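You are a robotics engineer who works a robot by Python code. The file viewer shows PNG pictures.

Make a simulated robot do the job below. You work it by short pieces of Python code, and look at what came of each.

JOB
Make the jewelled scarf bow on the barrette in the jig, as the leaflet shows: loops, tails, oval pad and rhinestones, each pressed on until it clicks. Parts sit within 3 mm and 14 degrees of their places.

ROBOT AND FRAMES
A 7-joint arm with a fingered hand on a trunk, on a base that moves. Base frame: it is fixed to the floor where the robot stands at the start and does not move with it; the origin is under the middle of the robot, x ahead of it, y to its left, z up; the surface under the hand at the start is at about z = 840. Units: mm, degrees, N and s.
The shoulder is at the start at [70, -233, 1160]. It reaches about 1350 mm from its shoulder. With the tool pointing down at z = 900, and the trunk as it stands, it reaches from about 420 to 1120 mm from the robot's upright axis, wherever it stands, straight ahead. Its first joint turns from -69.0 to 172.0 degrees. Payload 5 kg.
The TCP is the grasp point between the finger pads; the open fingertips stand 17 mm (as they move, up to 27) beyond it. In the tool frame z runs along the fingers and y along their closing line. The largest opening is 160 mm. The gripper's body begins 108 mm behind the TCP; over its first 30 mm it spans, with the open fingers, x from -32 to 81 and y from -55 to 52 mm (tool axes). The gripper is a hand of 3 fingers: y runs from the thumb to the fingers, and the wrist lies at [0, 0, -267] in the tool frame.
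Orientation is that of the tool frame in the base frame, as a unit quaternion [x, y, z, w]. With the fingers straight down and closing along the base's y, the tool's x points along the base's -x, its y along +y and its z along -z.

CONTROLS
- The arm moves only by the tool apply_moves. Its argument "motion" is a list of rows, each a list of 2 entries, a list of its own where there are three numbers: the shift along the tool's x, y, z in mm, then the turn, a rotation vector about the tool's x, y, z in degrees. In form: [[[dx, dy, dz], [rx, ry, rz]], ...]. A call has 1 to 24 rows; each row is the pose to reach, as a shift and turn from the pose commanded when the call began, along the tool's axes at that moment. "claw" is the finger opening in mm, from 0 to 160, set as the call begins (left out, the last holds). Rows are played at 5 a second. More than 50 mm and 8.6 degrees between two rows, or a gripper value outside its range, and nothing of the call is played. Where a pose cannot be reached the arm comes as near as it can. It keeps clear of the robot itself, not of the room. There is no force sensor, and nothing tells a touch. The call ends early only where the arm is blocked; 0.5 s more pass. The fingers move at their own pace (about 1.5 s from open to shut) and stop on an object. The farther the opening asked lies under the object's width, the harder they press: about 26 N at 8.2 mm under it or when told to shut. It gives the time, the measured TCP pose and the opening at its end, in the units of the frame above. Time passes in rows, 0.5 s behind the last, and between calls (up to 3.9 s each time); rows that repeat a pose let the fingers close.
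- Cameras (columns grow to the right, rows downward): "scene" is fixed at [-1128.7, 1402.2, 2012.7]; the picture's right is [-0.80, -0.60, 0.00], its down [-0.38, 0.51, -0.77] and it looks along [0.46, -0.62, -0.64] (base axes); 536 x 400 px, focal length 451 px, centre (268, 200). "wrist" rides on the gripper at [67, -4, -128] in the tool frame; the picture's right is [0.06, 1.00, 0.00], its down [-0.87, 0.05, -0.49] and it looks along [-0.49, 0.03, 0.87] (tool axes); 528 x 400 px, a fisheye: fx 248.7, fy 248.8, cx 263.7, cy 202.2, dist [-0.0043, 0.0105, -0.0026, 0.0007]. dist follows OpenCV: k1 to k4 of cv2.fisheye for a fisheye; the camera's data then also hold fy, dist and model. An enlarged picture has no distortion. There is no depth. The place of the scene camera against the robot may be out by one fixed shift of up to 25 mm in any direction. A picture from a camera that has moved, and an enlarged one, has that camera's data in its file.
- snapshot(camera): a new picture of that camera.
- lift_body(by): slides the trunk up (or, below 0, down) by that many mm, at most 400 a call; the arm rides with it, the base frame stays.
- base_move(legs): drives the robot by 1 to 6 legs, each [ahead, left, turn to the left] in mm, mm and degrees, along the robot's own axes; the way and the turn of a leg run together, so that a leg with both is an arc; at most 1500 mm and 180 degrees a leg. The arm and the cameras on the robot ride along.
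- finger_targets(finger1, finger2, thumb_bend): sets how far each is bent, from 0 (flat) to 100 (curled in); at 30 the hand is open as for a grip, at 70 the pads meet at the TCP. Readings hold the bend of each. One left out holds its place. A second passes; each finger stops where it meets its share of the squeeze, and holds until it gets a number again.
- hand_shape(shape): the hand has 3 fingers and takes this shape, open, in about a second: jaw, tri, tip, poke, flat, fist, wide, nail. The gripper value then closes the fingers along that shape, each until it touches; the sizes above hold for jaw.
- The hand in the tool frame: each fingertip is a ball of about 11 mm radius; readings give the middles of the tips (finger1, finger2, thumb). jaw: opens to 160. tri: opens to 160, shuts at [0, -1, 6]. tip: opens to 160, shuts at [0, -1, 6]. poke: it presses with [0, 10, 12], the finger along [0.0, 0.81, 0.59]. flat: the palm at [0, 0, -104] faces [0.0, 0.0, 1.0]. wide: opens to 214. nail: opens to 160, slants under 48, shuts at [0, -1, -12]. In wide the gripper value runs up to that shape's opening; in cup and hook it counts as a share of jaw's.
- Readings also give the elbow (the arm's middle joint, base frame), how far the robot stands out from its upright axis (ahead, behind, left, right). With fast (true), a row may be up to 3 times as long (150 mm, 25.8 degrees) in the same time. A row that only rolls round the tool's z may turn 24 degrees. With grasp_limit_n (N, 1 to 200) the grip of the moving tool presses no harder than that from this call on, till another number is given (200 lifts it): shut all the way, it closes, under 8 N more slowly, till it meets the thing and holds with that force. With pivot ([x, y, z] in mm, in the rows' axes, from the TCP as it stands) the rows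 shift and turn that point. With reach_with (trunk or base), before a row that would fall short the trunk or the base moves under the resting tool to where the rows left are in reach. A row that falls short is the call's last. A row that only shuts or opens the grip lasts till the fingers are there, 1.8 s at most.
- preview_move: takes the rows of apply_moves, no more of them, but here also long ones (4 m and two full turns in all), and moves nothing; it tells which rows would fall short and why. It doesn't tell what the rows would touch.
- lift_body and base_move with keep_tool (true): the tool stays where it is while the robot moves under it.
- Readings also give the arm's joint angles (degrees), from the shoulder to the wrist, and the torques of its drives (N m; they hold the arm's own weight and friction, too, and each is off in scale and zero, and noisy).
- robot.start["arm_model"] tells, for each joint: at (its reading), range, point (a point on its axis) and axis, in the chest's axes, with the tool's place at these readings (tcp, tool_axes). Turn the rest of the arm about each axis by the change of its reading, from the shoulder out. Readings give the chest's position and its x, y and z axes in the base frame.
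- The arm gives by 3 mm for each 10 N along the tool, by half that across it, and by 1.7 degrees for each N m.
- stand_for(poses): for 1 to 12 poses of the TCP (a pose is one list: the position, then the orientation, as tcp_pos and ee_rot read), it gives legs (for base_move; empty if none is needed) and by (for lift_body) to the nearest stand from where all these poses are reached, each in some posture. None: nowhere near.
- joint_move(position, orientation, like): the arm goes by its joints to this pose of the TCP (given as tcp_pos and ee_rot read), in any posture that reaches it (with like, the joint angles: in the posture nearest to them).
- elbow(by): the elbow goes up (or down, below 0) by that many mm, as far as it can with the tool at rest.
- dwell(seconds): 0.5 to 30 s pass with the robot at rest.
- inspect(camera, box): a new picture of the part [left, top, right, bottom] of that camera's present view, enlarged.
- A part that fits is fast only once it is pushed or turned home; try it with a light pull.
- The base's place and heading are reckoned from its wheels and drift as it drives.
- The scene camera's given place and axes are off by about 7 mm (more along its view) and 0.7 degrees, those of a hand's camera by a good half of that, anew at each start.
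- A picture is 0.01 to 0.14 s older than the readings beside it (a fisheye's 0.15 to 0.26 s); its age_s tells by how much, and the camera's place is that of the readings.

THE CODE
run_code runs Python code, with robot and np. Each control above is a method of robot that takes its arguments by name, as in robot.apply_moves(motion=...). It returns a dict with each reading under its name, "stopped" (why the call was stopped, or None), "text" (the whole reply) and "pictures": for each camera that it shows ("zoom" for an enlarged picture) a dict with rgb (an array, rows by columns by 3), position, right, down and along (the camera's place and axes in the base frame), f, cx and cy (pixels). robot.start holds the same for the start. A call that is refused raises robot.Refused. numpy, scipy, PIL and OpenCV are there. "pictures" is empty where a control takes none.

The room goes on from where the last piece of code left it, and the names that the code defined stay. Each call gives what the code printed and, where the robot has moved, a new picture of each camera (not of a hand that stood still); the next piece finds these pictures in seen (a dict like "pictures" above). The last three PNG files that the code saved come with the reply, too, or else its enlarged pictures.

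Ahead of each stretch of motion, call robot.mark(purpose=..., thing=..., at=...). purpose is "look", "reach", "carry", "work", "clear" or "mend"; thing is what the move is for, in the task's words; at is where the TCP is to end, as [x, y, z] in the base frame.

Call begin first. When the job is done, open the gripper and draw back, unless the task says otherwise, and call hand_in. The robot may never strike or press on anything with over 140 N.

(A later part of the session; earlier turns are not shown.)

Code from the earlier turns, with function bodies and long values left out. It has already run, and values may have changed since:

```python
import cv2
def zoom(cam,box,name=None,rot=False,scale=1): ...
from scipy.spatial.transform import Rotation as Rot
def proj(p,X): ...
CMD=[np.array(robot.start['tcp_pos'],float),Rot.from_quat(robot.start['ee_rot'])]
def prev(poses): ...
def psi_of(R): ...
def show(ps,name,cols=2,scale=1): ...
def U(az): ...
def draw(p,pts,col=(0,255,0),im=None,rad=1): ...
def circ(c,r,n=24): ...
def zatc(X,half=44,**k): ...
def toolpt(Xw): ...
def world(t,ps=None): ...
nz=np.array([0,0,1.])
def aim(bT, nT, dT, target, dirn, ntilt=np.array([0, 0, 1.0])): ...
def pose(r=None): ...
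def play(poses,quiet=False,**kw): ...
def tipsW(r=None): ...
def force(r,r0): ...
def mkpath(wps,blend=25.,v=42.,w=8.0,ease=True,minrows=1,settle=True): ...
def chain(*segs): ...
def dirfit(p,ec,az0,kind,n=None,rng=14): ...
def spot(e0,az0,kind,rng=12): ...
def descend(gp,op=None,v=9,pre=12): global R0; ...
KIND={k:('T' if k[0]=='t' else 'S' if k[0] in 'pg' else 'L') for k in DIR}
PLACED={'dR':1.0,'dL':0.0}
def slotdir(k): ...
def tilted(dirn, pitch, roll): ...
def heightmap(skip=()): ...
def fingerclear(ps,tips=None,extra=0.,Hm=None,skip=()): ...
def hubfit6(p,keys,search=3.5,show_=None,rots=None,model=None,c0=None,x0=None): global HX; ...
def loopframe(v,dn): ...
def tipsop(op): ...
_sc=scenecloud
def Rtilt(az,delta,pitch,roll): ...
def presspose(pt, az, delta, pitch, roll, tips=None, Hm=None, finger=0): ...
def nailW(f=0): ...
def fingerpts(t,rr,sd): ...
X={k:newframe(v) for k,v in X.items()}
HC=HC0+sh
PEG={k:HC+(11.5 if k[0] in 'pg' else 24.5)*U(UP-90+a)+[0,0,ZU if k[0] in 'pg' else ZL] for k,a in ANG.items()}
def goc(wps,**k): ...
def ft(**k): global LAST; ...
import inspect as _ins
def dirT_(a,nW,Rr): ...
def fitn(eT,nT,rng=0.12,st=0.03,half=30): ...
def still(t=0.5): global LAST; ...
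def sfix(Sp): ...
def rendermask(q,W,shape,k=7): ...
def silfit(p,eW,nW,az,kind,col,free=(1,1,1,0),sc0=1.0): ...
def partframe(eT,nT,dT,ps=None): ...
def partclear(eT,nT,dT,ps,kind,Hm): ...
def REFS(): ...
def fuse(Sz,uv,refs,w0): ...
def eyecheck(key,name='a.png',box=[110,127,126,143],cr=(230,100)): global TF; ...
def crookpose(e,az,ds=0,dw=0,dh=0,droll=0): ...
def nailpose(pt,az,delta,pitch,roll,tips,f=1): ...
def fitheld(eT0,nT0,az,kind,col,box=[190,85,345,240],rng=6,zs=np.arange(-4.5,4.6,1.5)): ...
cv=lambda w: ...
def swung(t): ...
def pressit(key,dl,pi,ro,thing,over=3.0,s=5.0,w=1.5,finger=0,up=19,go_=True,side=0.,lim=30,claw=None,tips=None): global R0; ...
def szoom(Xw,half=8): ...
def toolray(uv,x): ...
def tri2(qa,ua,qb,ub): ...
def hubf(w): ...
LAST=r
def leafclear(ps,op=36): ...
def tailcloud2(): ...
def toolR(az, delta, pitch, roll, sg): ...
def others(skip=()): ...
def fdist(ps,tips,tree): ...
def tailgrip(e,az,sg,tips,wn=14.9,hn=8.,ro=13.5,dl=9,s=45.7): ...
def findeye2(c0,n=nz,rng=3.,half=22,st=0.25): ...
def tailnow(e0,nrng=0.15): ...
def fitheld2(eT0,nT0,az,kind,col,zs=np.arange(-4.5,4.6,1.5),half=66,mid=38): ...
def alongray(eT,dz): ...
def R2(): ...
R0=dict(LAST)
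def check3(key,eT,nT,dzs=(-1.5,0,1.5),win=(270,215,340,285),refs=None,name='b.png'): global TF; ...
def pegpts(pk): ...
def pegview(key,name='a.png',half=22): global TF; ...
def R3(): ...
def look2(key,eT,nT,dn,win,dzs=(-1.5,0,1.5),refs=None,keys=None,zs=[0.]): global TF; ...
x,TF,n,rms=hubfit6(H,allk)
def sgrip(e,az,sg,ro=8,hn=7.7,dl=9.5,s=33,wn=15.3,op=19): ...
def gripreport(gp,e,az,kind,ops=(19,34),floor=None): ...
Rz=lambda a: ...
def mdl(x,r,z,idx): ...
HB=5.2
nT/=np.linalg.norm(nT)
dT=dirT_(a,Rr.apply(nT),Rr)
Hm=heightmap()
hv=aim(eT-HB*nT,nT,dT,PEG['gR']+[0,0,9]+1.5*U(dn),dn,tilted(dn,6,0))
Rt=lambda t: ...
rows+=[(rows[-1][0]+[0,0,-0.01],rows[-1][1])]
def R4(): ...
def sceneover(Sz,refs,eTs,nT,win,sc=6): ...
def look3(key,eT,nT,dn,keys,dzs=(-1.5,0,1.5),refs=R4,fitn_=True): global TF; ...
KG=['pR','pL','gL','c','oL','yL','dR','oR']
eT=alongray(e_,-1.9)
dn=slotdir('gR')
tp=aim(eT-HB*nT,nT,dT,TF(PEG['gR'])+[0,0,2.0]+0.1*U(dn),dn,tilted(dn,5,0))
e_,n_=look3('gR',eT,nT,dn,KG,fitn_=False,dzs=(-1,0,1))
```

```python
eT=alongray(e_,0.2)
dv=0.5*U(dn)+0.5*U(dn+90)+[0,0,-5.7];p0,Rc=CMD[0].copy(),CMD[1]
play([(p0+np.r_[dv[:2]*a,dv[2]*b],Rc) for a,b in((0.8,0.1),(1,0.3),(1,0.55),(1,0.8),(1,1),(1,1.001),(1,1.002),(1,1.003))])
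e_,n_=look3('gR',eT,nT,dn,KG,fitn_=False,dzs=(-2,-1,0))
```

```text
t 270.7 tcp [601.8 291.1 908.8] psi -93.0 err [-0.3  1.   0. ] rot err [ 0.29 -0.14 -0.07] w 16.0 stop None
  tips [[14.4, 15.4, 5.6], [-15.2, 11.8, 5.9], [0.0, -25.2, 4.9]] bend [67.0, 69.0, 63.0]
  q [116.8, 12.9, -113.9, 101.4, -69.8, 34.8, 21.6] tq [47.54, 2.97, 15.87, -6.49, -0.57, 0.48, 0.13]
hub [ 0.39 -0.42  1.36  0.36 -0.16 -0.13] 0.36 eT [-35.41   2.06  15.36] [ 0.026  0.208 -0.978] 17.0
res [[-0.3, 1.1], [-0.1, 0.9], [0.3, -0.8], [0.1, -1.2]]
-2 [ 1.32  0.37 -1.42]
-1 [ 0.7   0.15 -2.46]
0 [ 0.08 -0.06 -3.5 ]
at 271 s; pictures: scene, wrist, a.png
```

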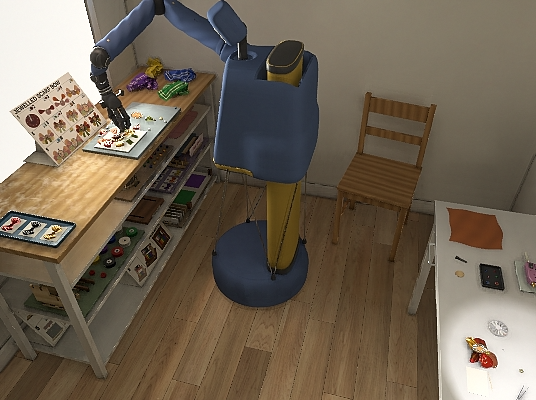

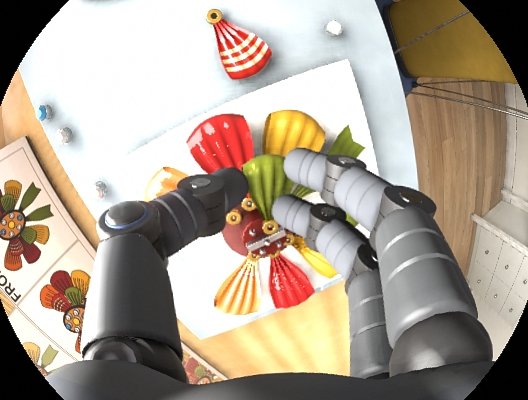

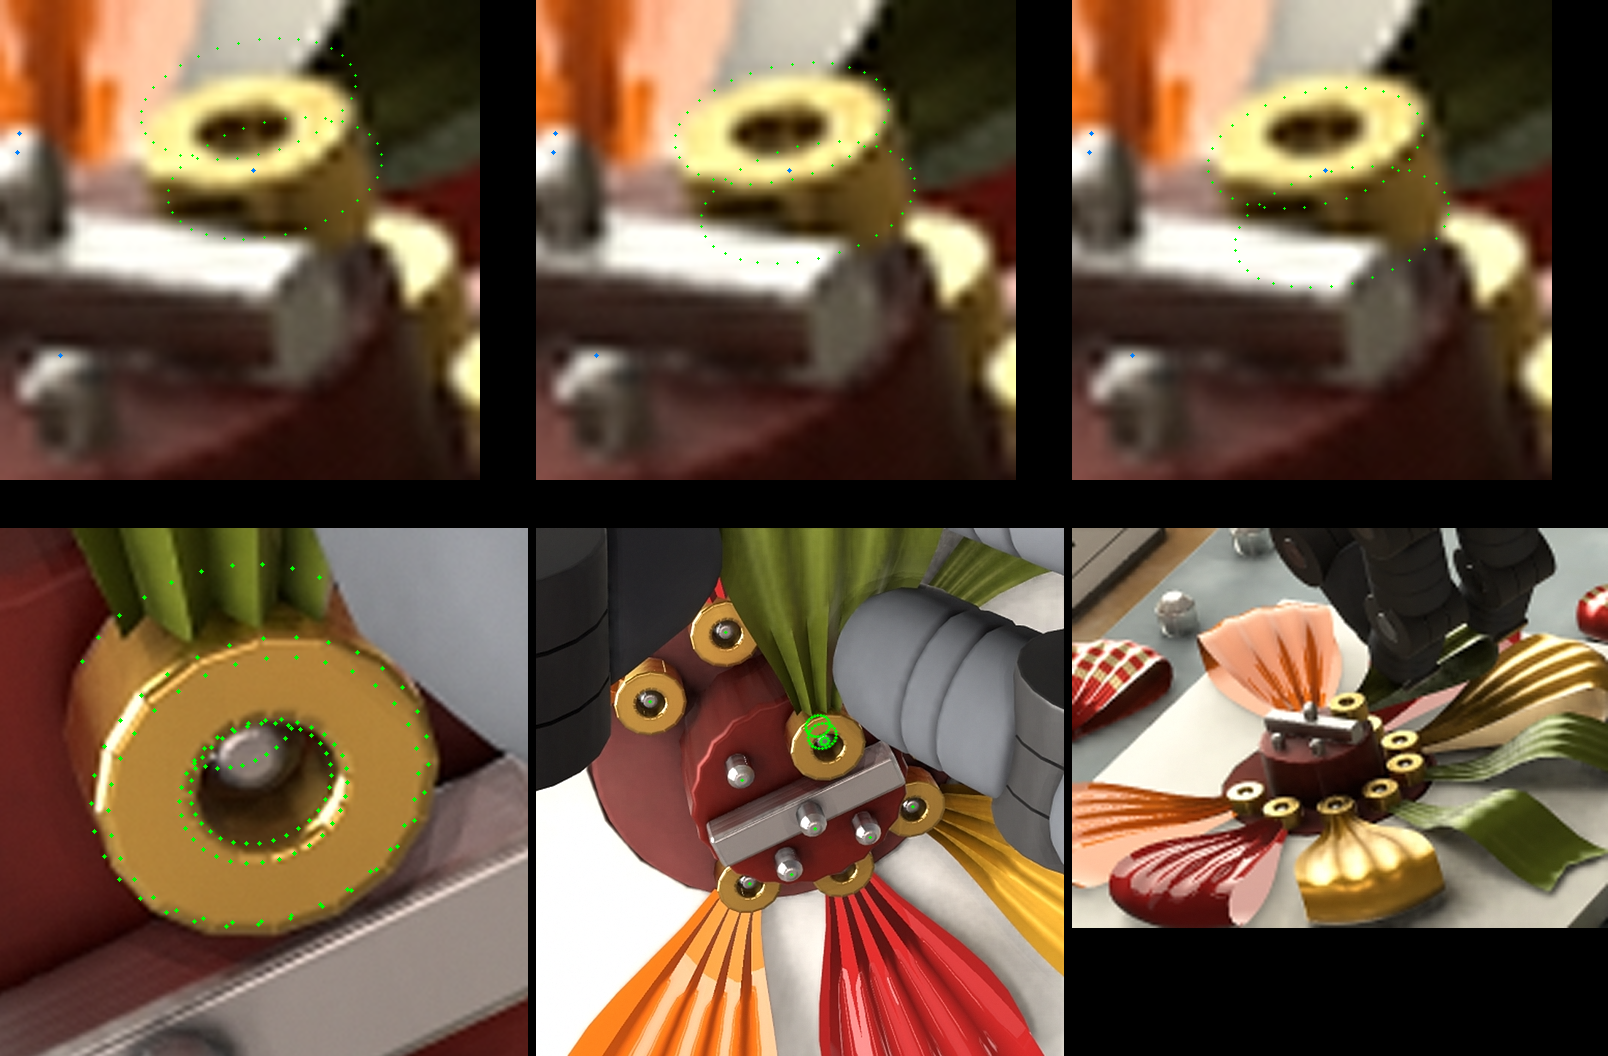

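```python
print(fingerclear(pose(),Hm=Hm),fingerclear(pose(),Hm=Hm,extra=6))
robot.mark(purpose='clear',thing='small green loop',at=[float(v) for v in pose()[0]])
ft(thumb_bend=60.5)
e_,n_=look3('gR',alongray(e_,-0.7),nT,dn,KG,dzs=(-1,0,1))
Rr=pose()[1];Fz=zatc(world(e_)+24*U(dn),50);a,nW,Rl,im=silfit(Fz,world(e_),Rr.apply(n_),dn,'S','green',free=(1,1,0,0));print(a-dn,nW);show([im],'b.png',cols=1)
```

```text
[13.9 18.5  4.5] [15.1 18.   2.6]
t 271.8 tcp [601.9 291.  908.8] psi -93.0 err [-0.2  0.9  0. ] rot err [ 0.37 -0.06 -0.05] w 34.1 stop None
  tips [[14.4, 15.4, 5.6], [-14.8, 11.8, 7.0], [0.2, -30.6, 4.4]] bend [67.0, 69.0, 61.0]
  q [116.8, 12.8, -113.9, 101.4, -69.8, 34.8, 21.6] tq [49.77, 2.61, 15.31, -7.23, -0.38, 0.4, -0.01]
hub [ 0.45 -0.26  1.29  0.37 -0.18 -0.15] 0.35 eT [-35.29   1.75  14.64] [ 0.086  0.151 -0.985] 17.6
res [[-0.3, 1.1], [-0.1, 1.0], [0.3, -0.9], [0.0, -1.2]]
-1 [ 0.7   0.38 -1.75]
0 [ 0.08  0.17 -2.79]
1 [-0.55 -0.04 -3.84]
silfit [ 2.   3.5 -0.  -0. ] 2.46
1.97987624985484 [ 0.04909148 -0.03668827  0.99812023]
at 272 s; pictures: scene, wrist, a.png, b.png
```

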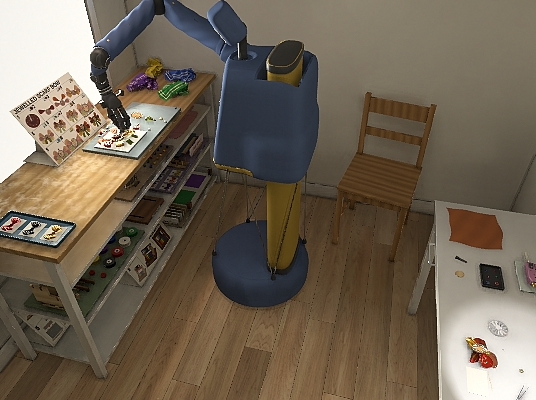

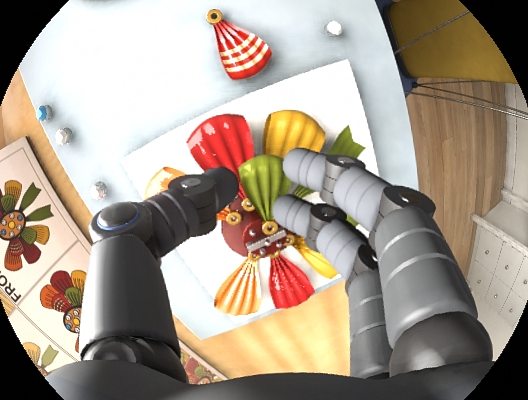

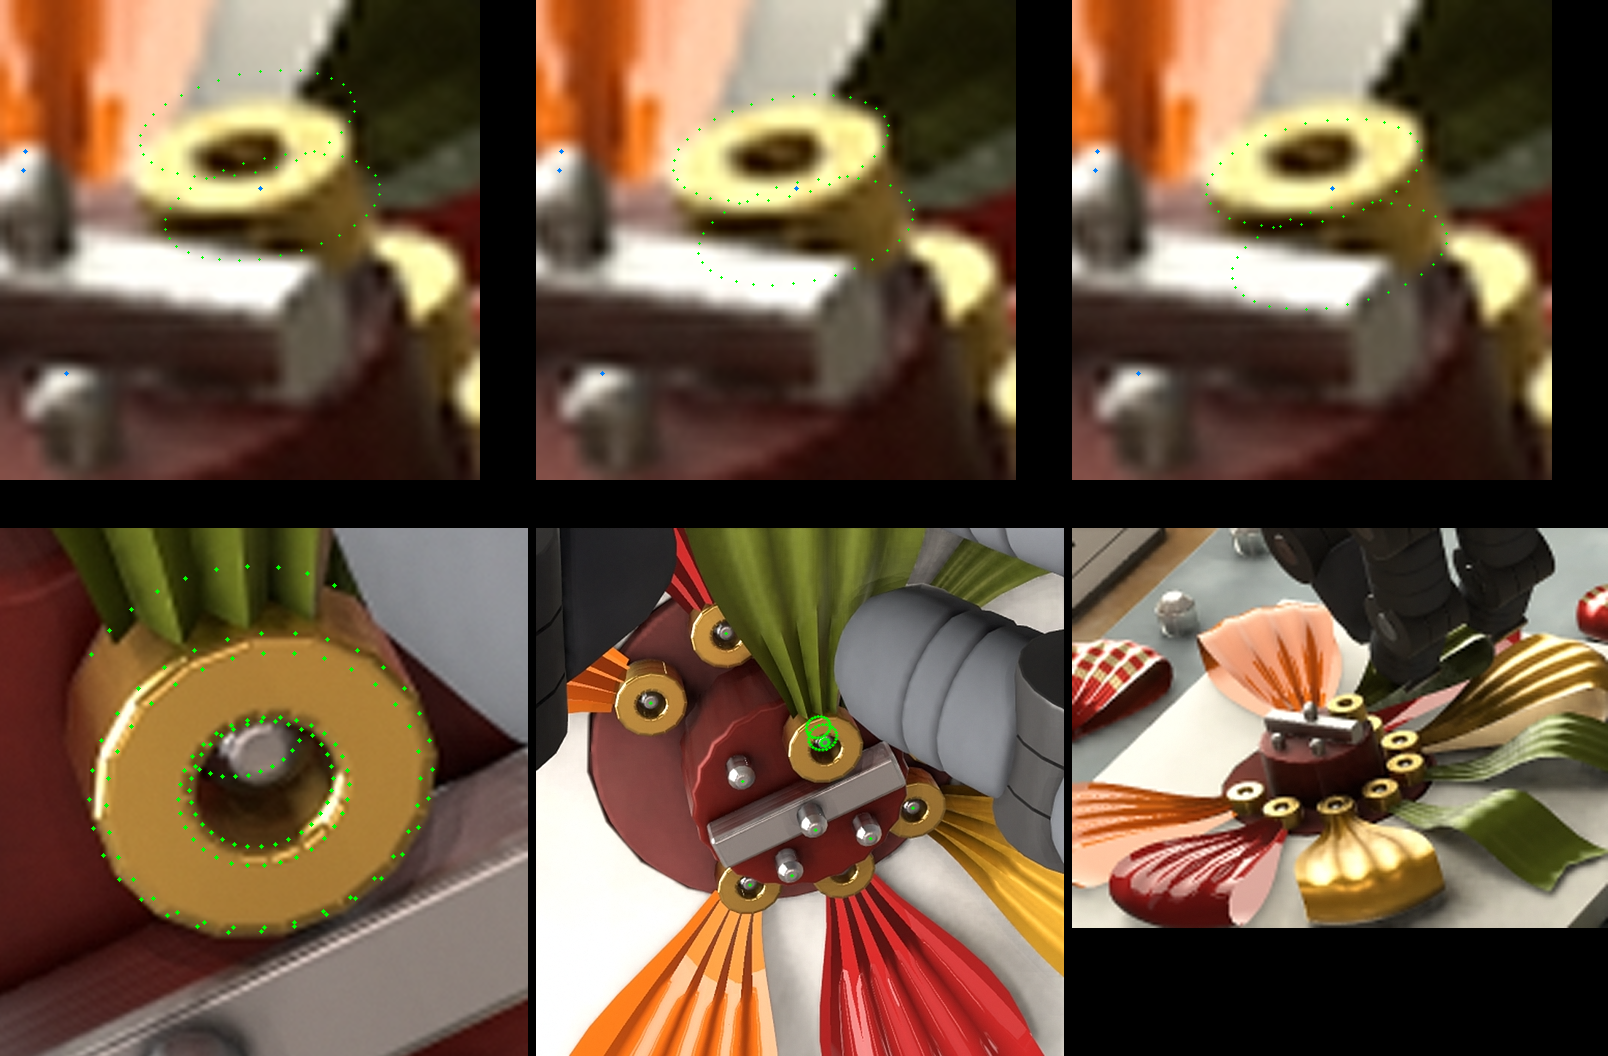

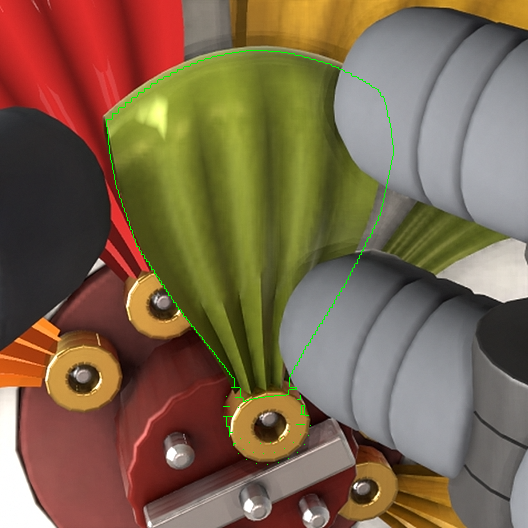

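```python
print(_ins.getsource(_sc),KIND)
PLACED['gR']=2.0
Hm=heightmap();pk=TF(PEG['gR']);dn=slotdir('gR')+2;tips=LAST['fingertips']
for dl in (-184,-190):
  for pi in (18,22,26):
    for ro in (-10,-5,0):
        ps,cl=presspose(pk+3*U(dn)-0.5*U(dn+90),dn,dl,pi,ro,tips=tips,Hm=Hm,finger=1)
        W=ps[0]+ps[1].apply(fingerpts(tips[1],11,1));ij=np.round(W[:,:2]-HC[:2]+130).astype(int);g=W[:,2]-Hm[ij[:,0],ij[:,1]];k_=np.argmin(g)
        far=np.linalg.norm((W-pk)[:,:2],axis=1)>7.5
        print(dl,pi,ro,cl,loopframe(W[k_]-pk+[0,0,4.7],dn),round(g[far].min(),1))
```

```text
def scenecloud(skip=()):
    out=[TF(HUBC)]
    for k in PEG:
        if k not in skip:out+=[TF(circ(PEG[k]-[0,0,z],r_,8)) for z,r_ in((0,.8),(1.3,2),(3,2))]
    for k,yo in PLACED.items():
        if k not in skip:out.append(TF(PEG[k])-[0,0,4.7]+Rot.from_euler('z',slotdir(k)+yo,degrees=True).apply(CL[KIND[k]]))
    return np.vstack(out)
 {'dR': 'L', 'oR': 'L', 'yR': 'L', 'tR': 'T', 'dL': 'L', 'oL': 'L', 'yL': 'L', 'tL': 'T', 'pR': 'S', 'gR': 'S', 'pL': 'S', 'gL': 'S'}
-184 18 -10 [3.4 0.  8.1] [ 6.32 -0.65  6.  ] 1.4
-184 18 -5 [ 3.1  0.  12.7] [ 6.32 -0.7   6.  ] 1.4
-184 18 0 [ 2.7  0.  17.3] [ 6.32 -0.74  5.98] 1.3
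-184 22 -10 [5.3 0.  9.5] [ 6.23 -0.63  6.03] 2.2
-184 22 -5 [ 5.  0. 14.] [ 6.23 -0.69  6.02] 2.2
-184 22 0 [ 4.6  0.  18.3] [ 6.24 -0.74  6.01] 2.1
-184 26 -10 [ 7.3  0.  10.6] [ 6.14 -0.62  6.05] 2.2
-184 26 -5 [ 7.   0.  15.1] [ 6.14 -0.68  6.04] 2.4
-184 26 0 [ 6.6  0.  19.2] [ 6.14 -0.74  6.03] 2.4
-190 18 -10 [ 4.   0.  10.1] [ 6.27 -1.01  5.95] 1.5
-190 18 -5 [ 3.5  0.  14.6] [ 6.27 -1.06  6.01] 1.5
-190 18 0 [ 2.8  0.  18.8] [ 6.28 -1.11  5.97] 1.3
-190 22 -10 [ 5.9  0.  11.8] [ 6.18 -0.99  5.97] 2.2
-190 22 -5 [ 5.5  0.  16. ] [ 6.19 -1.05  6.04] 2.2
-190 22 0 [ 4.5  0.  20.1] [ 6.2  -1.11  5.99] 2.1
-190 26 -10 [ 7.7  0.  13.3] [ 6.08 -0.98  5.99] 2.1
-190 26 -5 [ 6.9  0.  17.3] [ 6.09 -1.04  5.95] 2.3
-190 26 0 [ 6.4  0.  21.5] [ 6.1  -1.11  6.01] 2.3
at 272 s; pictures: none, as the robot has not moved
```

```python
def press2(key,dl,pi,ro,thing,over=3.6,s=2.5,w=0.,finger=0,up=7,hi=9,go_=True,lim=30,tips=None,top=0.5):
    # nail corner on the eyelet's top; heights from the seated top
    global R0
    Hm=heightmap();pk=TF(PEG[key]);dn=slotdir(key)+PLACED[key];tips=tips or LAST['fingertips'];R=Rtilt(dn,dl,pi,ro)
    W=R.apply(fingerpts(tips[finger],11,1));low=W[W[:,2]<W[:,2].min()+0.3].mean(0)
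    ps=(pk+s*U(dn)+w*U(dn+90)+[0,0,top]-low,R)
    p0,Rc=pose();e_=p0-CMD[0];dR=Rc.inv()*CMD[1];cv=lambda w:[(a-e_,b*dR) for a,b in w]
    rows=mkpath(cv([(p0+[0,0,up],Rc),(ps[0]+[0,0,hi],ps[1]),(ps[0]+[0,0,4.5],ps[1])]),v=10,w=5,blend=4,settle=False)
    print('press pose',np.round(ps[0],1),round(psi_of(ps[1]),1),fingerclear(ps,tips,Hm=Hm),'way',[fingerclear((a+e_,b),tips,Hm=Hm).min() for a,b in rows])
    pv=prev(rows)['text'].split('\n')[0];print(pv)
    if not go_ or 'every row' not in pv:return ps
    robot.mark(purpose='work',thing=thing,at=[float(v) for v in ps[0]])
    b=rows[-1][0];rows+=[(b-[0,0,z],rows[-1][1]) for z in (2.2,4.2,4.5+over*0.55,4.5+over,4.51+over,4.52+over)]
    R0=dict(LAST);play(rows,grasp_limit_n=lim)
    print('force',force(LAST,R0),'nail',loopframe(nailW(finger)-pk,dn));return ps
ps=press2('gR',-185,20,-8,'small green loop',finger=1,w=-0.3,go_=False)
```

```text
press pose [614.1 307.9 914.1] -90.2 [ 4.9  0.4 11.4] way [np.float64(2.8), np.float64(5.8), np.float64(7.7), np.float64(8.0), np.float64(7.0), np.float64(5.0)]
every row is in reach
at 272 s; pictures: scene, wrist
```

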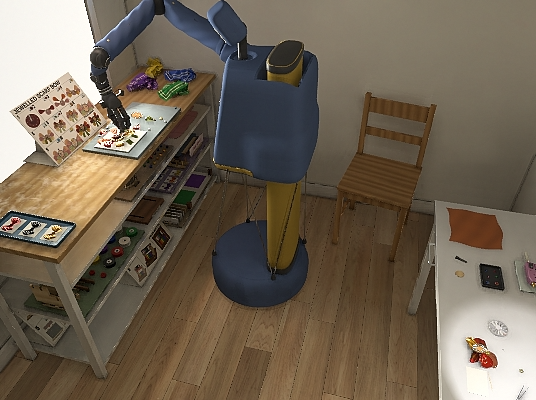

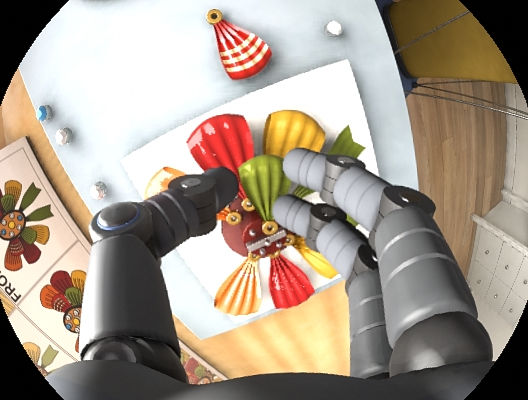

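```python
ps=press2('gR',-185,20,-8,'small green loop',finger=1,w=-0.3,over=3.4)
show([zoom('scene',[110,127,126,143]),zatc(HC+[0,0,880],52)],'a.png')
```

```text
press pose [614.1 307.9 914.1] -90.2 [ 4.9  0.4 11.4] way [np.float64(2.8), np.float64(5.8), np.float64(7.7), np.float64(8.0), np.float64(7.0), np.float64(5.0)]
every row is in reach
t 274.3 tcp [613.6 309.1 913.1] psi -90.1 err [-0.3  2.1  3. ] rot err [-0.19 -0.23 -0.22] w 34.6 stop None
  tips [[14.4, 15.4, 5.6], [-14.5, 10.8, 6.9], [-0.6, -31.8, 5.2]] bend [67.0, 70.0, 60.0]
  q [123.5, -2.9, -126.7, 92.3, -71.3, 45.4, 15.1] tq [42.43, 7.95, 9.41, -9.83, -0.46, -0.37, 0.09]
force [-2.6  4.2  9.4] nail [ 1.87 -1.27 -1.27]
at 274 s; pictures: scene, wrist, a.png
```

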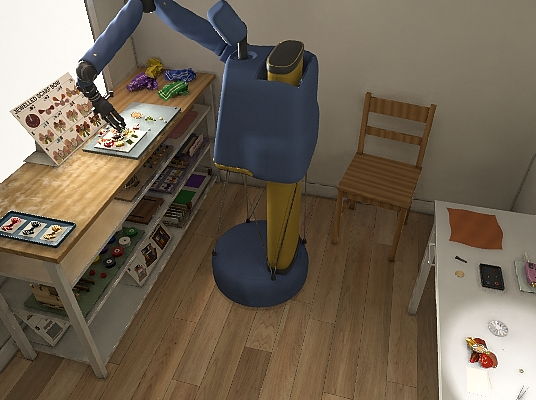

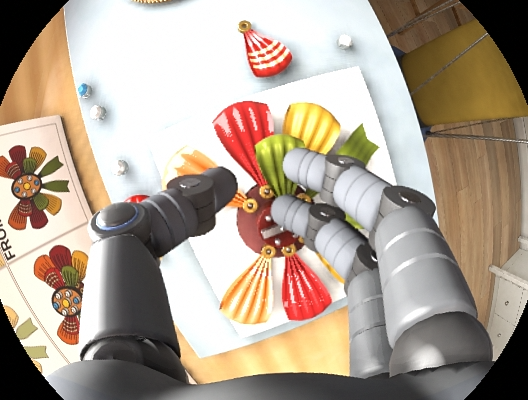

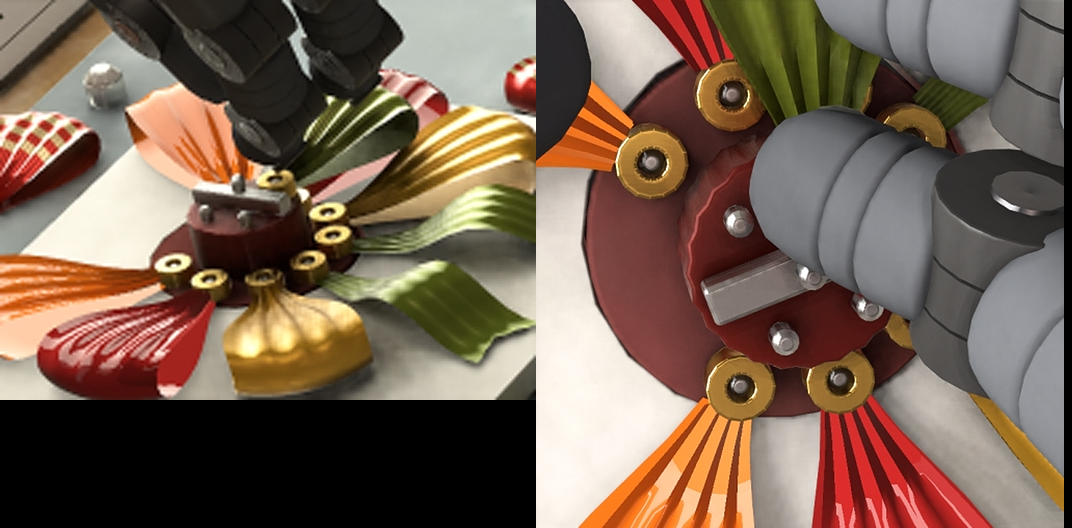

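```python
p0,Rc=CMD[0].copy(),CMD[1]
robot.mark(purpose='clear',thing='small green loop',at=[float(v) for v in p0+[0,0,22]+6*U(dn)])
play([(p0+[0,0,6],Rc),(p0+[0,0,16]+2*U(dn),Rc),(p0+[0,0,22]+6*U(dn),Rc)])
Sz=zoom('scene',[110,127,126,143]);show([cv2.resize(Sz['rgb'][130:290,140:400],None,fx=4,fy=4,interpolation=cv2.INTER_CUBIC)],'a.png',cols=1)
e=X['eG2'].copy();az=19.1
gp=sgrip(e,az,+1,ro=8,hn=8.3,dl=7,wn=17.2);gripreport(gp,e,az,'S',(15,19,30))
```

```text
t 275.4 tcp [612.8 303.4 930.7] psi -90.2 err [-1.5  2.3 -1.4] rot err [-0.12 -0.33 -0.13] w 34.6 stop None
  tips [[14.4, 15.4, 5.6], [-15.3, 12.1, 6.7], [-0.6, -31.8, 5.2]] bend [67.0, 69.0, 60.0]
  q [125.0, -2.2, -126.2, 93.1, -72.2, 46.2, 14.5] tq [46.77, 7.65, 11.64, -10.32, -1.11, 0.42, 0.13]
op 15
    ([18.5, 10.2, 20.0], 'ball', 0.4, 'nail', np.float64(1.2), 'floor', np.float64(7.7))
    ([48.3, 13.8, 20.6], 'ball', -2.1, 'nail', np.float64(0.6), 'floor', np.float64(8.2))
    ([38.1, -25.5, 16.0], 'ball', -2.2, 'nail', np.float64(15.8), 'floor', np.float64(1.9))
op 19
    ([18.3, 12.2, 20.3], 'ball', 0.8, 'nail', np.float64(3.1), 'floor', np.float64(7.9))
    ([48.1, 15.8, 20.8], 'ball', -1.3, 'nail', np.float64(1.7), 'floor', np.float64(8.4))
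    ([38.3, -27.4, 15.8], 'ball', -0.5, 'nail', np.float64(17.8), 'floor', np.float64(1.7))
op 30
    ([17.6, 17.6, 21.1], 'ball', 2.9, 'nail', np.float64(8.3), 'floor', np.float64(8.7))
    ([47.4, 21.2, 21.6], 'ball', 1.3, 'nail', np.float64(6.9), 'floor', np.float64(9.2))
    ([39.0, -32.8, 15.0], 'ball', 4.7, 'nail', np.float64(23.3), 'floor', np.float64(0.9))
at 275 s; pictures: scene, wrist, a.png
```

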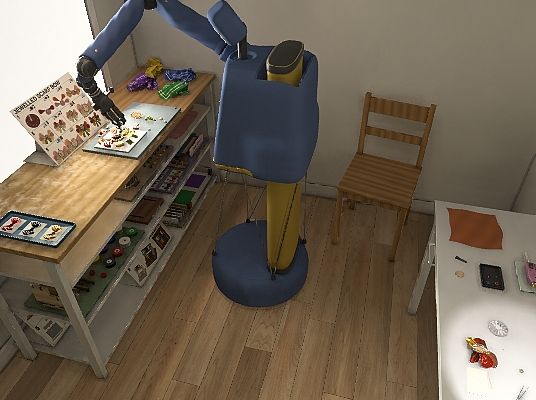

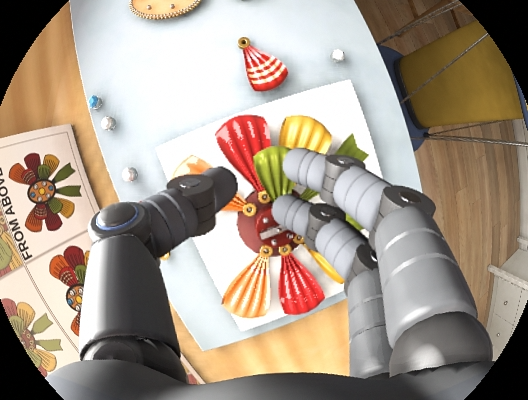

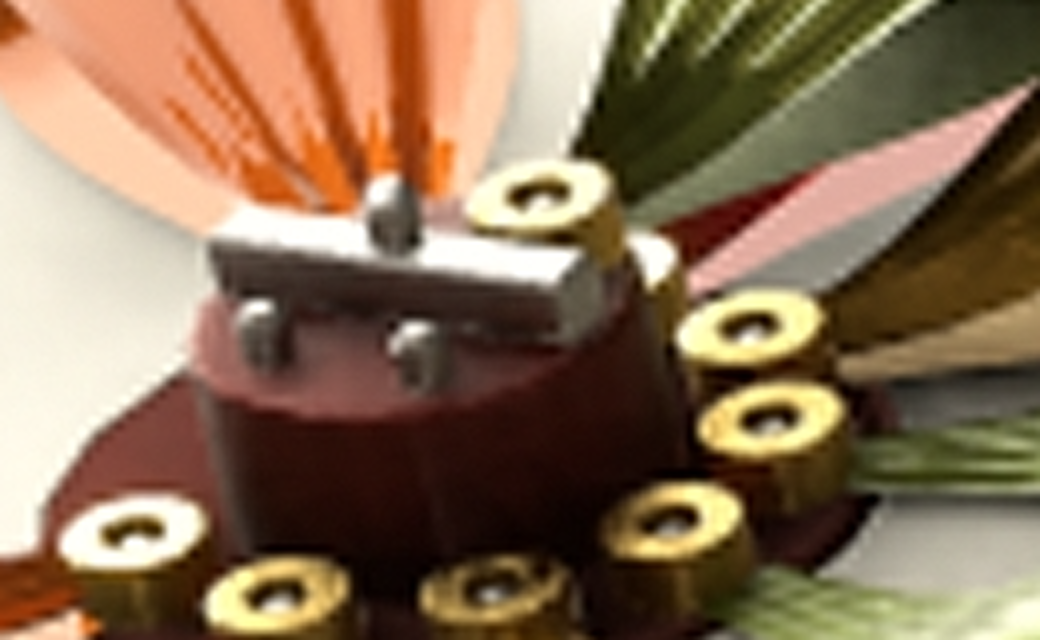

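```python
gp=sgrip(e,az,+1,ro=8,hn=7.8,dl=7,wn=17.2);hv=(gp[0]+[0,0,34],gp[1]);p0,Rc=CMD[0].copy(),CMD[1]
dRv=(Rc.inv()*hv[1]).as_rotvec();Rt=lambda t:Rc*Rot.from_rotvec(dRv*t)
rows=mkpath([(p0*0.7+hv[0]*0.3+[0,0,12],Rt(0.3)),(p0*0.08+hv[0]*0.92+[0,0,14],Rt(0.92)),hv],v=34,w=7.5,blend=20)
rows+=[(rows[-1][0]+[0,0,-0.01*i],rows[-1][1]) for i in(1,2)]
pv=prev(rows)['text'];print(len(rows),pv,[fingerclear(r,tipsop(30),Hm=Hm).min() for r in rows[:6]])
if 'every row' in pv:
    robot.mark(purpose='reach',thing='small green loop',at=[float(v) for v in gp[0]])
    play(rows,claw=30,grasp_limit_n=5)
    e,az,Fz,im=spot(X['eG2'],19,'S');e,s_,p_=findeye2(e,rng=1.5);a,nW,Rl,im2=silfit(Fz,e,nz,az,'S','green',free=(1,0,0,1));print(e,s_,a)
    show([im,im2],'a.png')
```

```text
14 every row is in reach
fingertips at the last pose, as now bent (base frame): [[612.0, 113.0, 910.0], [640.0, 123.0, 909.0], [646.0, 77.0, 905.0]] [np.float64(19.8), np.float64(16.2), np.float64(19.7), np.float64(36.1), np.float64(47.8), np.float64(46.2)]
t 278.2 tcp [632.7 103.6 914.6] psi -153.7 err [0.2 0.9 0.2] rot err [-0.15 -0.17 -0.34] w 28.7 stop None
  tips [[15.4, 25.7, 6.4], [-15.1, 25.1, 7.0], [-0.3, -27.1, 4.8]] bend [62.0, 62.0, 63.0]
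  q [122.7, 39.5, -117.4, 125.0, -63.1, 17.3, 79.9] tq [39.51, -3.41, 15.45, -5.46, 0.08, 0.19, -0.07]
eyelet [597.    97.05 863.2 ] 14.8 dir 20.5
silfit [ 1.2  0.  -0.  -1.6] 2.54
[596.8125  97.2375 863.2   ] 18.568745 21.668212672916752
at 278 s; pictures: scene, wrist, a.png
```

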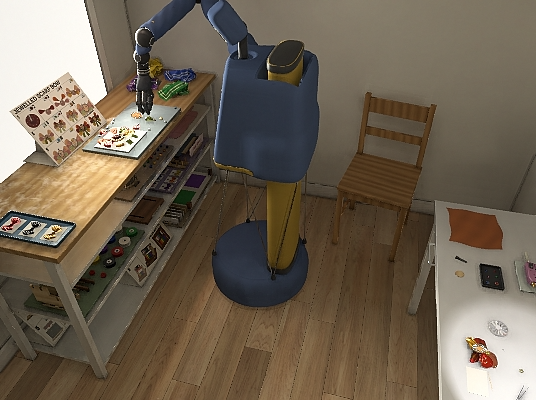

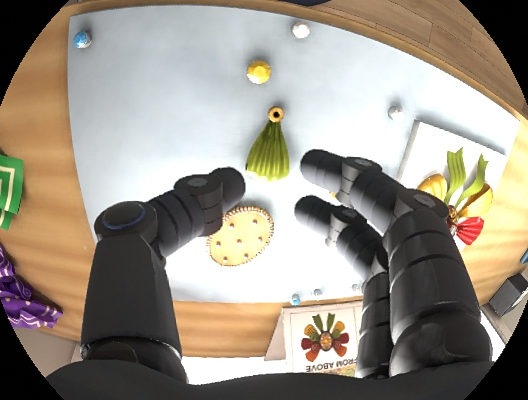

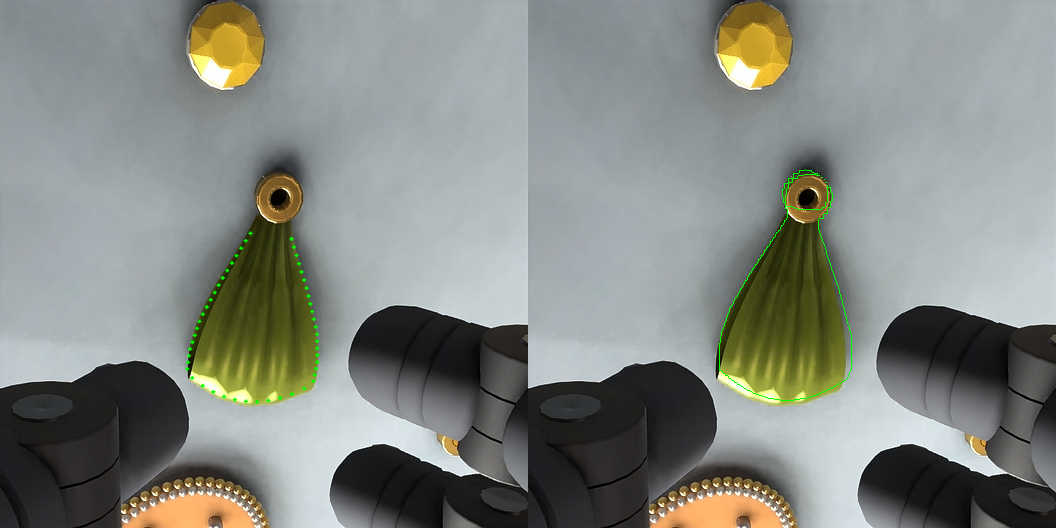

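```python
PIC={}
PIC['pad1']=zoom('wrist',[200,196,280,276]);PIC['y1']=zoom('wrist',[238,52,278,92]);PIC['b1']=zoom('wrist',[62,20,102,60]);PIC['w1']=zoom('wrist',[281,10,321,50]);PIC['w2']=zoom('wrist',[375,92,415,132]);PIC['far']=zoom('wrist',[285,265,365,325])
show([PIC[k] for k in PIC],'a.png',cols=3)
```

```text
at 278 s; pictures: a.png
```

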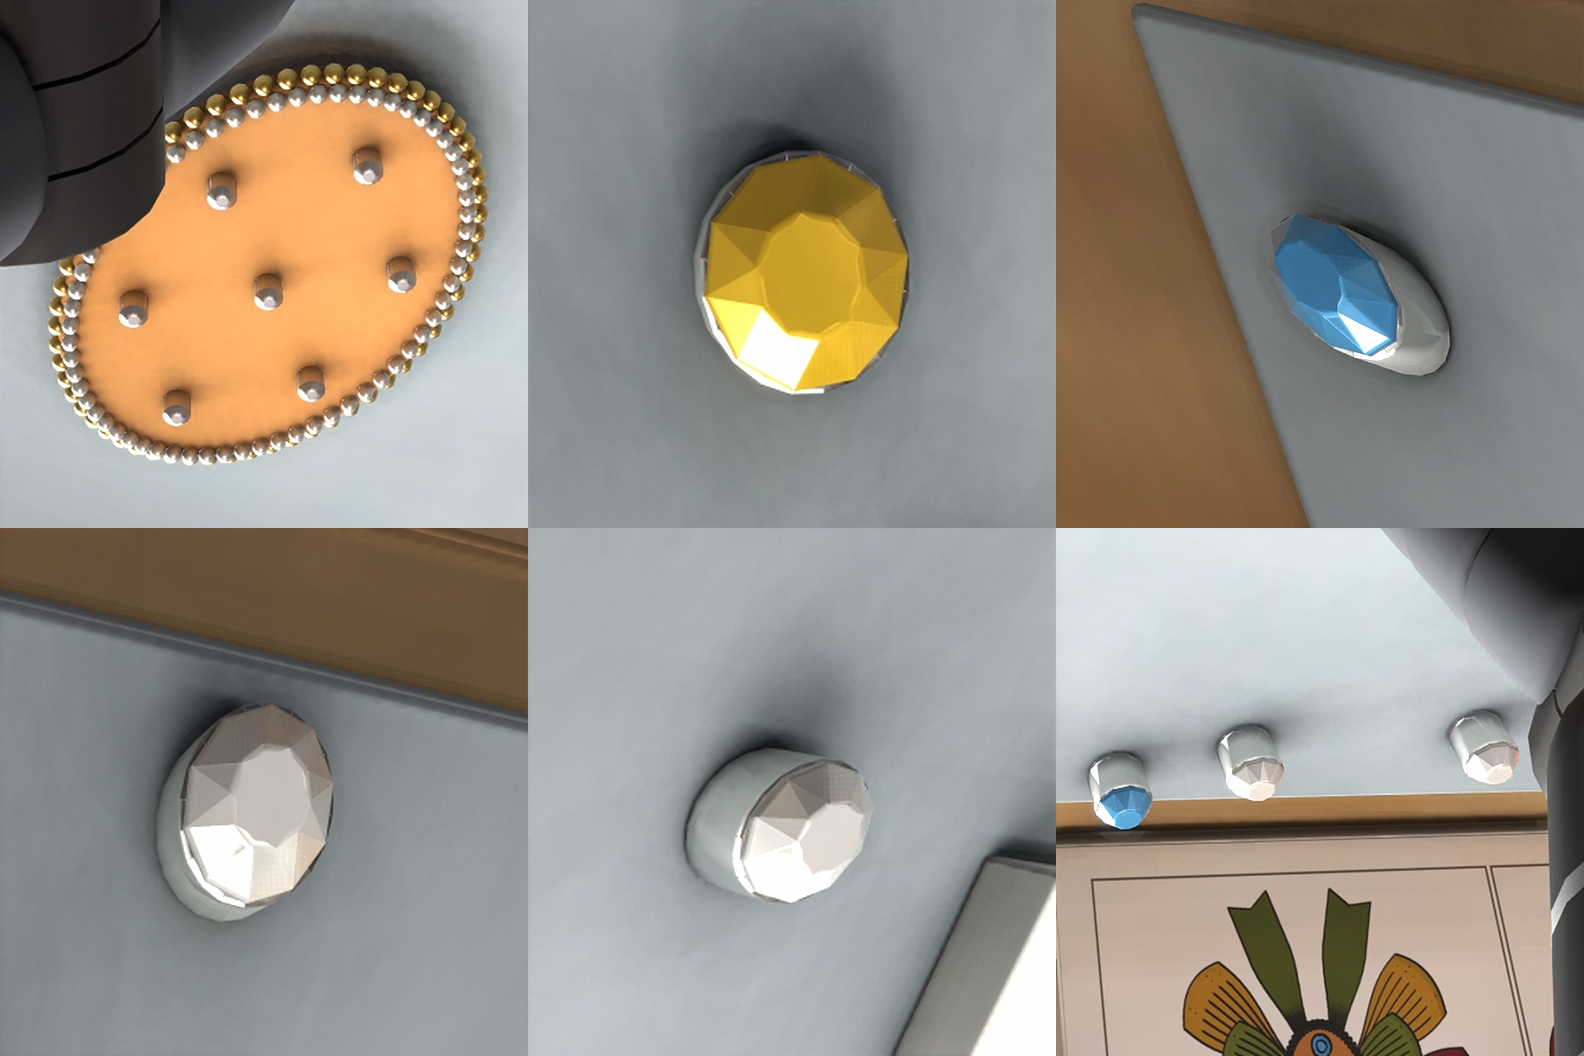

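```python
az=20.5
gp=sgrip(e,az,+1,ro=8,hn=7.9,dl=7,wn=17.0)
robot.mark(purpose='reach',thing='small green loop',at=[float(v) for v in gp[0]])
descend(gp)
e1,s1,p_=findeye2(e,rng=3);print(e1,s1,[loopframe(t-e1+[0,0,6],az).round(1).tolist() for t in tipsW()])
show([zoom('wrist',[190,80,370,260]),szoom(gp[0]-[0,0,10],10)],'a.png')
```

```text
t 279.9 tcp [633.7 103.7 881. ] psi -152.8 err [0.5 2.2 1.5] rot err [-0.13 -0.18 -0.13] w 29.3 stop None
  tips [[15.4, 25.7, 6.4], [-15.1, 25.1, 7.0], [-0.3, -27.1, 4.8]] bend [62.0, 62.0, 62.0]
  q [120.2, 39.3, -119.1, 124.9, -61.5, 14.3, 78.3] tq [37.02, -5.38, 13.24, -3.03, 0.19, 0.31, -0.06]
  force [ 0.9 -1.2  5.2] pose [634.4 102.4 881.3] aim [632.8 103.  880.5]
[598.1875  96.55   863.2   ] 18.609394 [[17.6, 17.2, 21.1], [47.9, 20.3, 21.0], [39.5, -33.1, 15.6]]
at 280 s; pictures: scene, wrist, a.png
```

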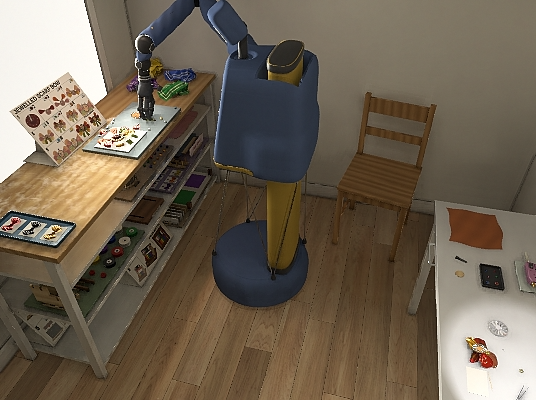

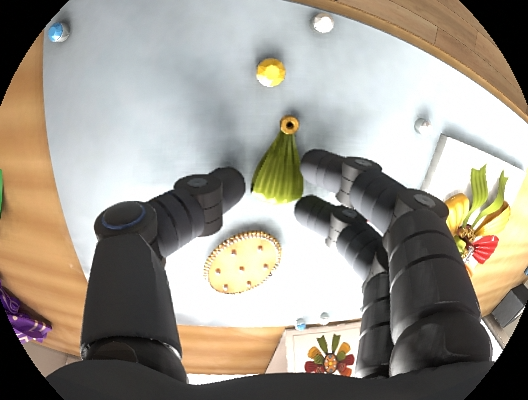

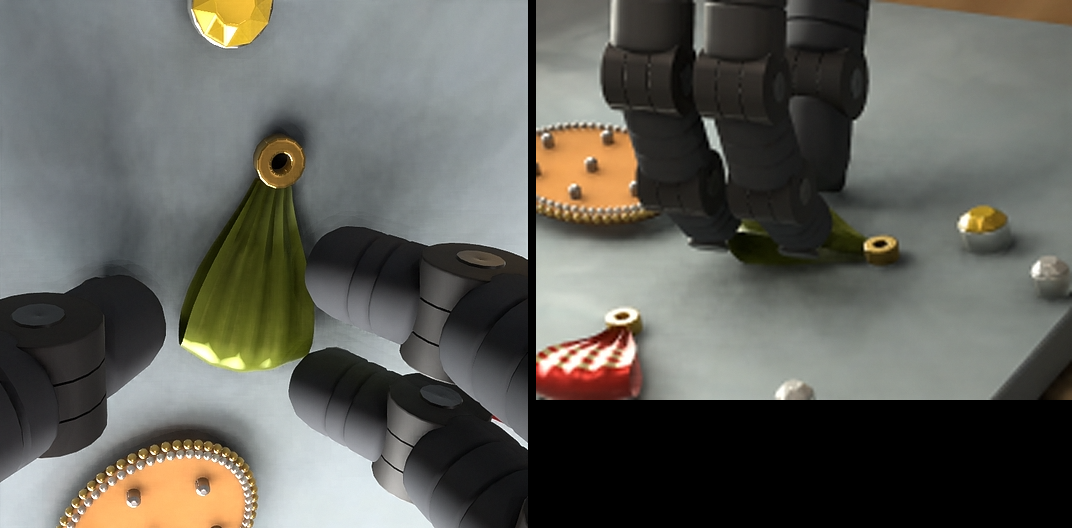

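```python
r=play([(CMD[0]+[0,0,-0.002*i],CMD[1]) for i in range(1,5)],claw=0,grasp_limit_n=4)
e2,s1,p_=findeye2(e1,rng=9,half=30);print(e2,s1)
eT,nT,dT=fitheld2(toolpt(e2),pose()[1].inv().apply(nz),az,'S','green',zs=[-1.5,0,1.5],half=50,mid=24)
```

```text
t 281.6 tcp [632.7 103.3 881.2] psi -152.9 err [-0.5  1.8  1.7] rot err [-0.3   0.   -0.01] w 15.0 stop None
  tips [[15.1, 14.6, 7.1], [-15.1, 17.6, 6.9], [0.0, -22.6, 5.3]] bend [68.0, 66.0, 65.0]
  q [120.2, 39.4, -119.0, 124.9, -61.5, 14.5, 78.3] tq [38.27, -4.02, 12.37, -2.8, -0.65, -0.27, 0.17]
[596.375   94.3625 863.2   ] 18.46112
[(np.float64(17.7), np.float64(18.6)), (np.float64(19.2), np.float64(18.61)), (np.float64(20.7), np.float64(18.28))]
silfit [ 5.2  0.3  0.  -0. ] 5.62
n by outline [-0.018  0.141 -0.99 ]
eT [36.44  6.06 19.21] nT [-0.014  0.141 -0.99 ] dT [-1.    -0.028  0.01 ] az 25.7 18.5
tips in the part frame [[21.0, 7.3, 19.5], [51.1, 11.1, 20.5], [37.1, -29.4, 16.2]]
at 282 s; pictures: scene, wrist, a.png
```

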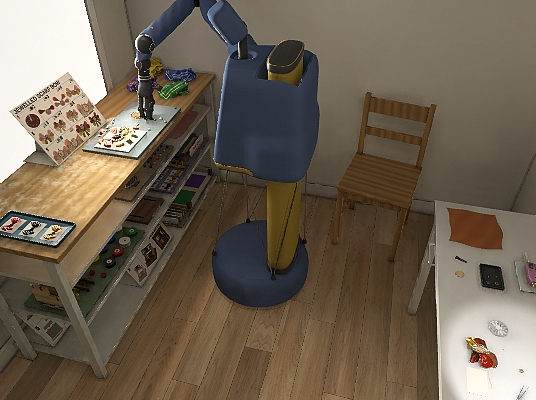

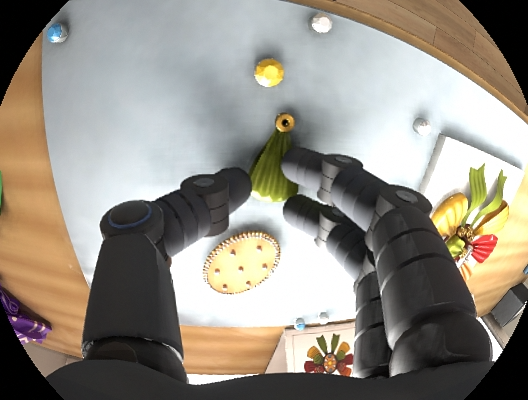

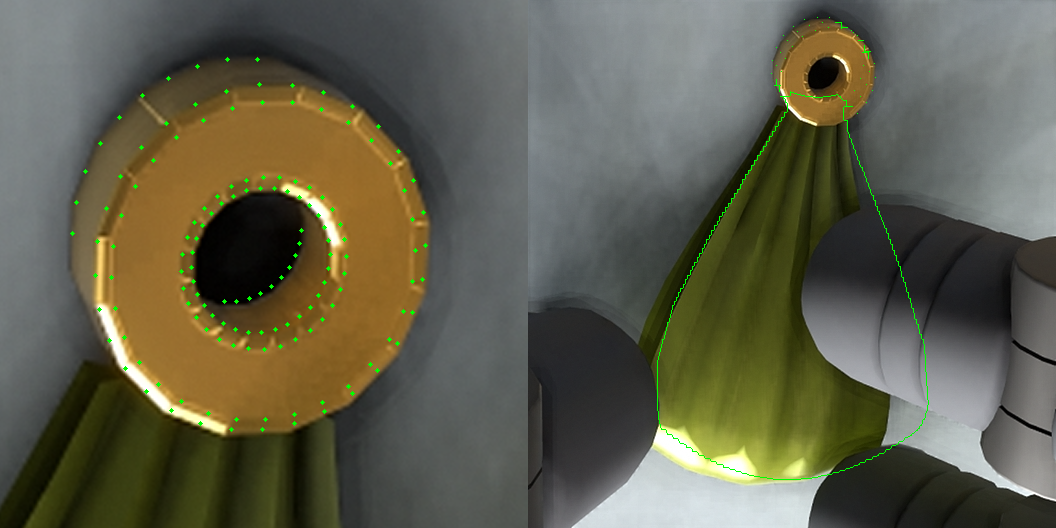

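```python
Rr=pose()[1];Fz=zatc(world(eT)+24*U(az),50);a,im=dirfit(Fz,world(eT),az,'S',n=Rr.apply(nT));dT=dirT_(a,Rr.apply(nT),Rr);print(a,dT)
eT=alongray(eT,-1.0)
b0,Rl=partframe(eT,nT,dT);print([np.round(Rl.inv().apply(t-b0),1).tolist() for t in tipsW()])
dn=slotdir('gL');Hm=heightmap()
for pi in(0,3,6,9):
    tp=aim(eT-HB*nT,nT,dT,PEG['gL']-[0,0,3.3],dn,tilted(dn,pi,0));print(pi,fingerclear(tp,Hm=Hm),fingerclear(tp,Hm=Hm,extra=5),partclear(eT,nT,dT,tp,'S',Hm))
hv=aim(eT-HB*nT,nT,dT,PEG['gL']+[0,0,9]+1*U(dn),dn,tilted(dn,4,0))
p0,Rc=CMD[0].copy(),CMD[1];dRv=(Rc.inv()*hv[1]).as_rotvec();Rt=lambda t:Rc*Rot.from_rotvec(dRv*t)
rows=chain(([(p0+[0,0,2.5],Rc)],dict(ease=False,settle=False)),([(p0+[0,0,9],Rc)],dict(ease=False,settle=False)),
           ([(p0+[0,0,45],Rt(0.03)),(p0*0.5+hv[0]*0.5+[0,0,52],Rt(0.5)),(hv[0]+[0,0,26],Rt(0.98)),hv],dict(v=32,w=7.8,blend=25)))
rows+=[(rows[-1][0]+[0,0,-0.01],rows[-1][1])]
print(len(rows),[partclear(eT,nT,dT,r,'S',Hm) for r in rows[8:]],[fingerclear(r,Hm=Hm).min() for r in rows[8:]]);pv=prev(rows)['text'];print(pv)
show([im],'a.png',cols=1)
```

```text
23.875 [-0.99820218 -0.05967311  0.00561539]
[[20.9, 8.2, 18.5], [50.9, 12.9, 19.6], [38.2, -27.9, 15.3]]
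0 [15.   7.6  3. ] [15.3  7.9  2.3] 4.2
3 [16.2 10.6  5.4] [17.  10.9  4.7] 6.4
6 [16.9 13.6  7.7] [18.4 14.1  7.1] 8.6
9 [17.6 16.7 10.5] [19.8 17.1  9.4] 10.8
20 [np.float64(57.7), np.float64(44.0), np.float64(33.0), np.float64(28.1), np.float64(26.9), np.float64(31.2), np.float64(34.3), np.float64(40.7), np.float64(26.7), np.float64(19.5), np.float64(19.1), np.float64(19.1)] [np.float64(50.7), np.float64(51.2), np.float64(43.3), np.float64(32.9), np.float64(38.4), np.float64(35.2), np.float64(46.3), np.float64(45.3), np.float64(26.0), np.float64(18.8), np.float64(18.5), np.float64(18.4)]
every row is in reach
fingertips at the last pose, as now bent (base frame): [[571.0, 354.0, 916.0], [548.0, 373.0, 919.0], [587.0, 392.0, 914.0]]
at 282 s; pictures: scene, wrist, a.png
```

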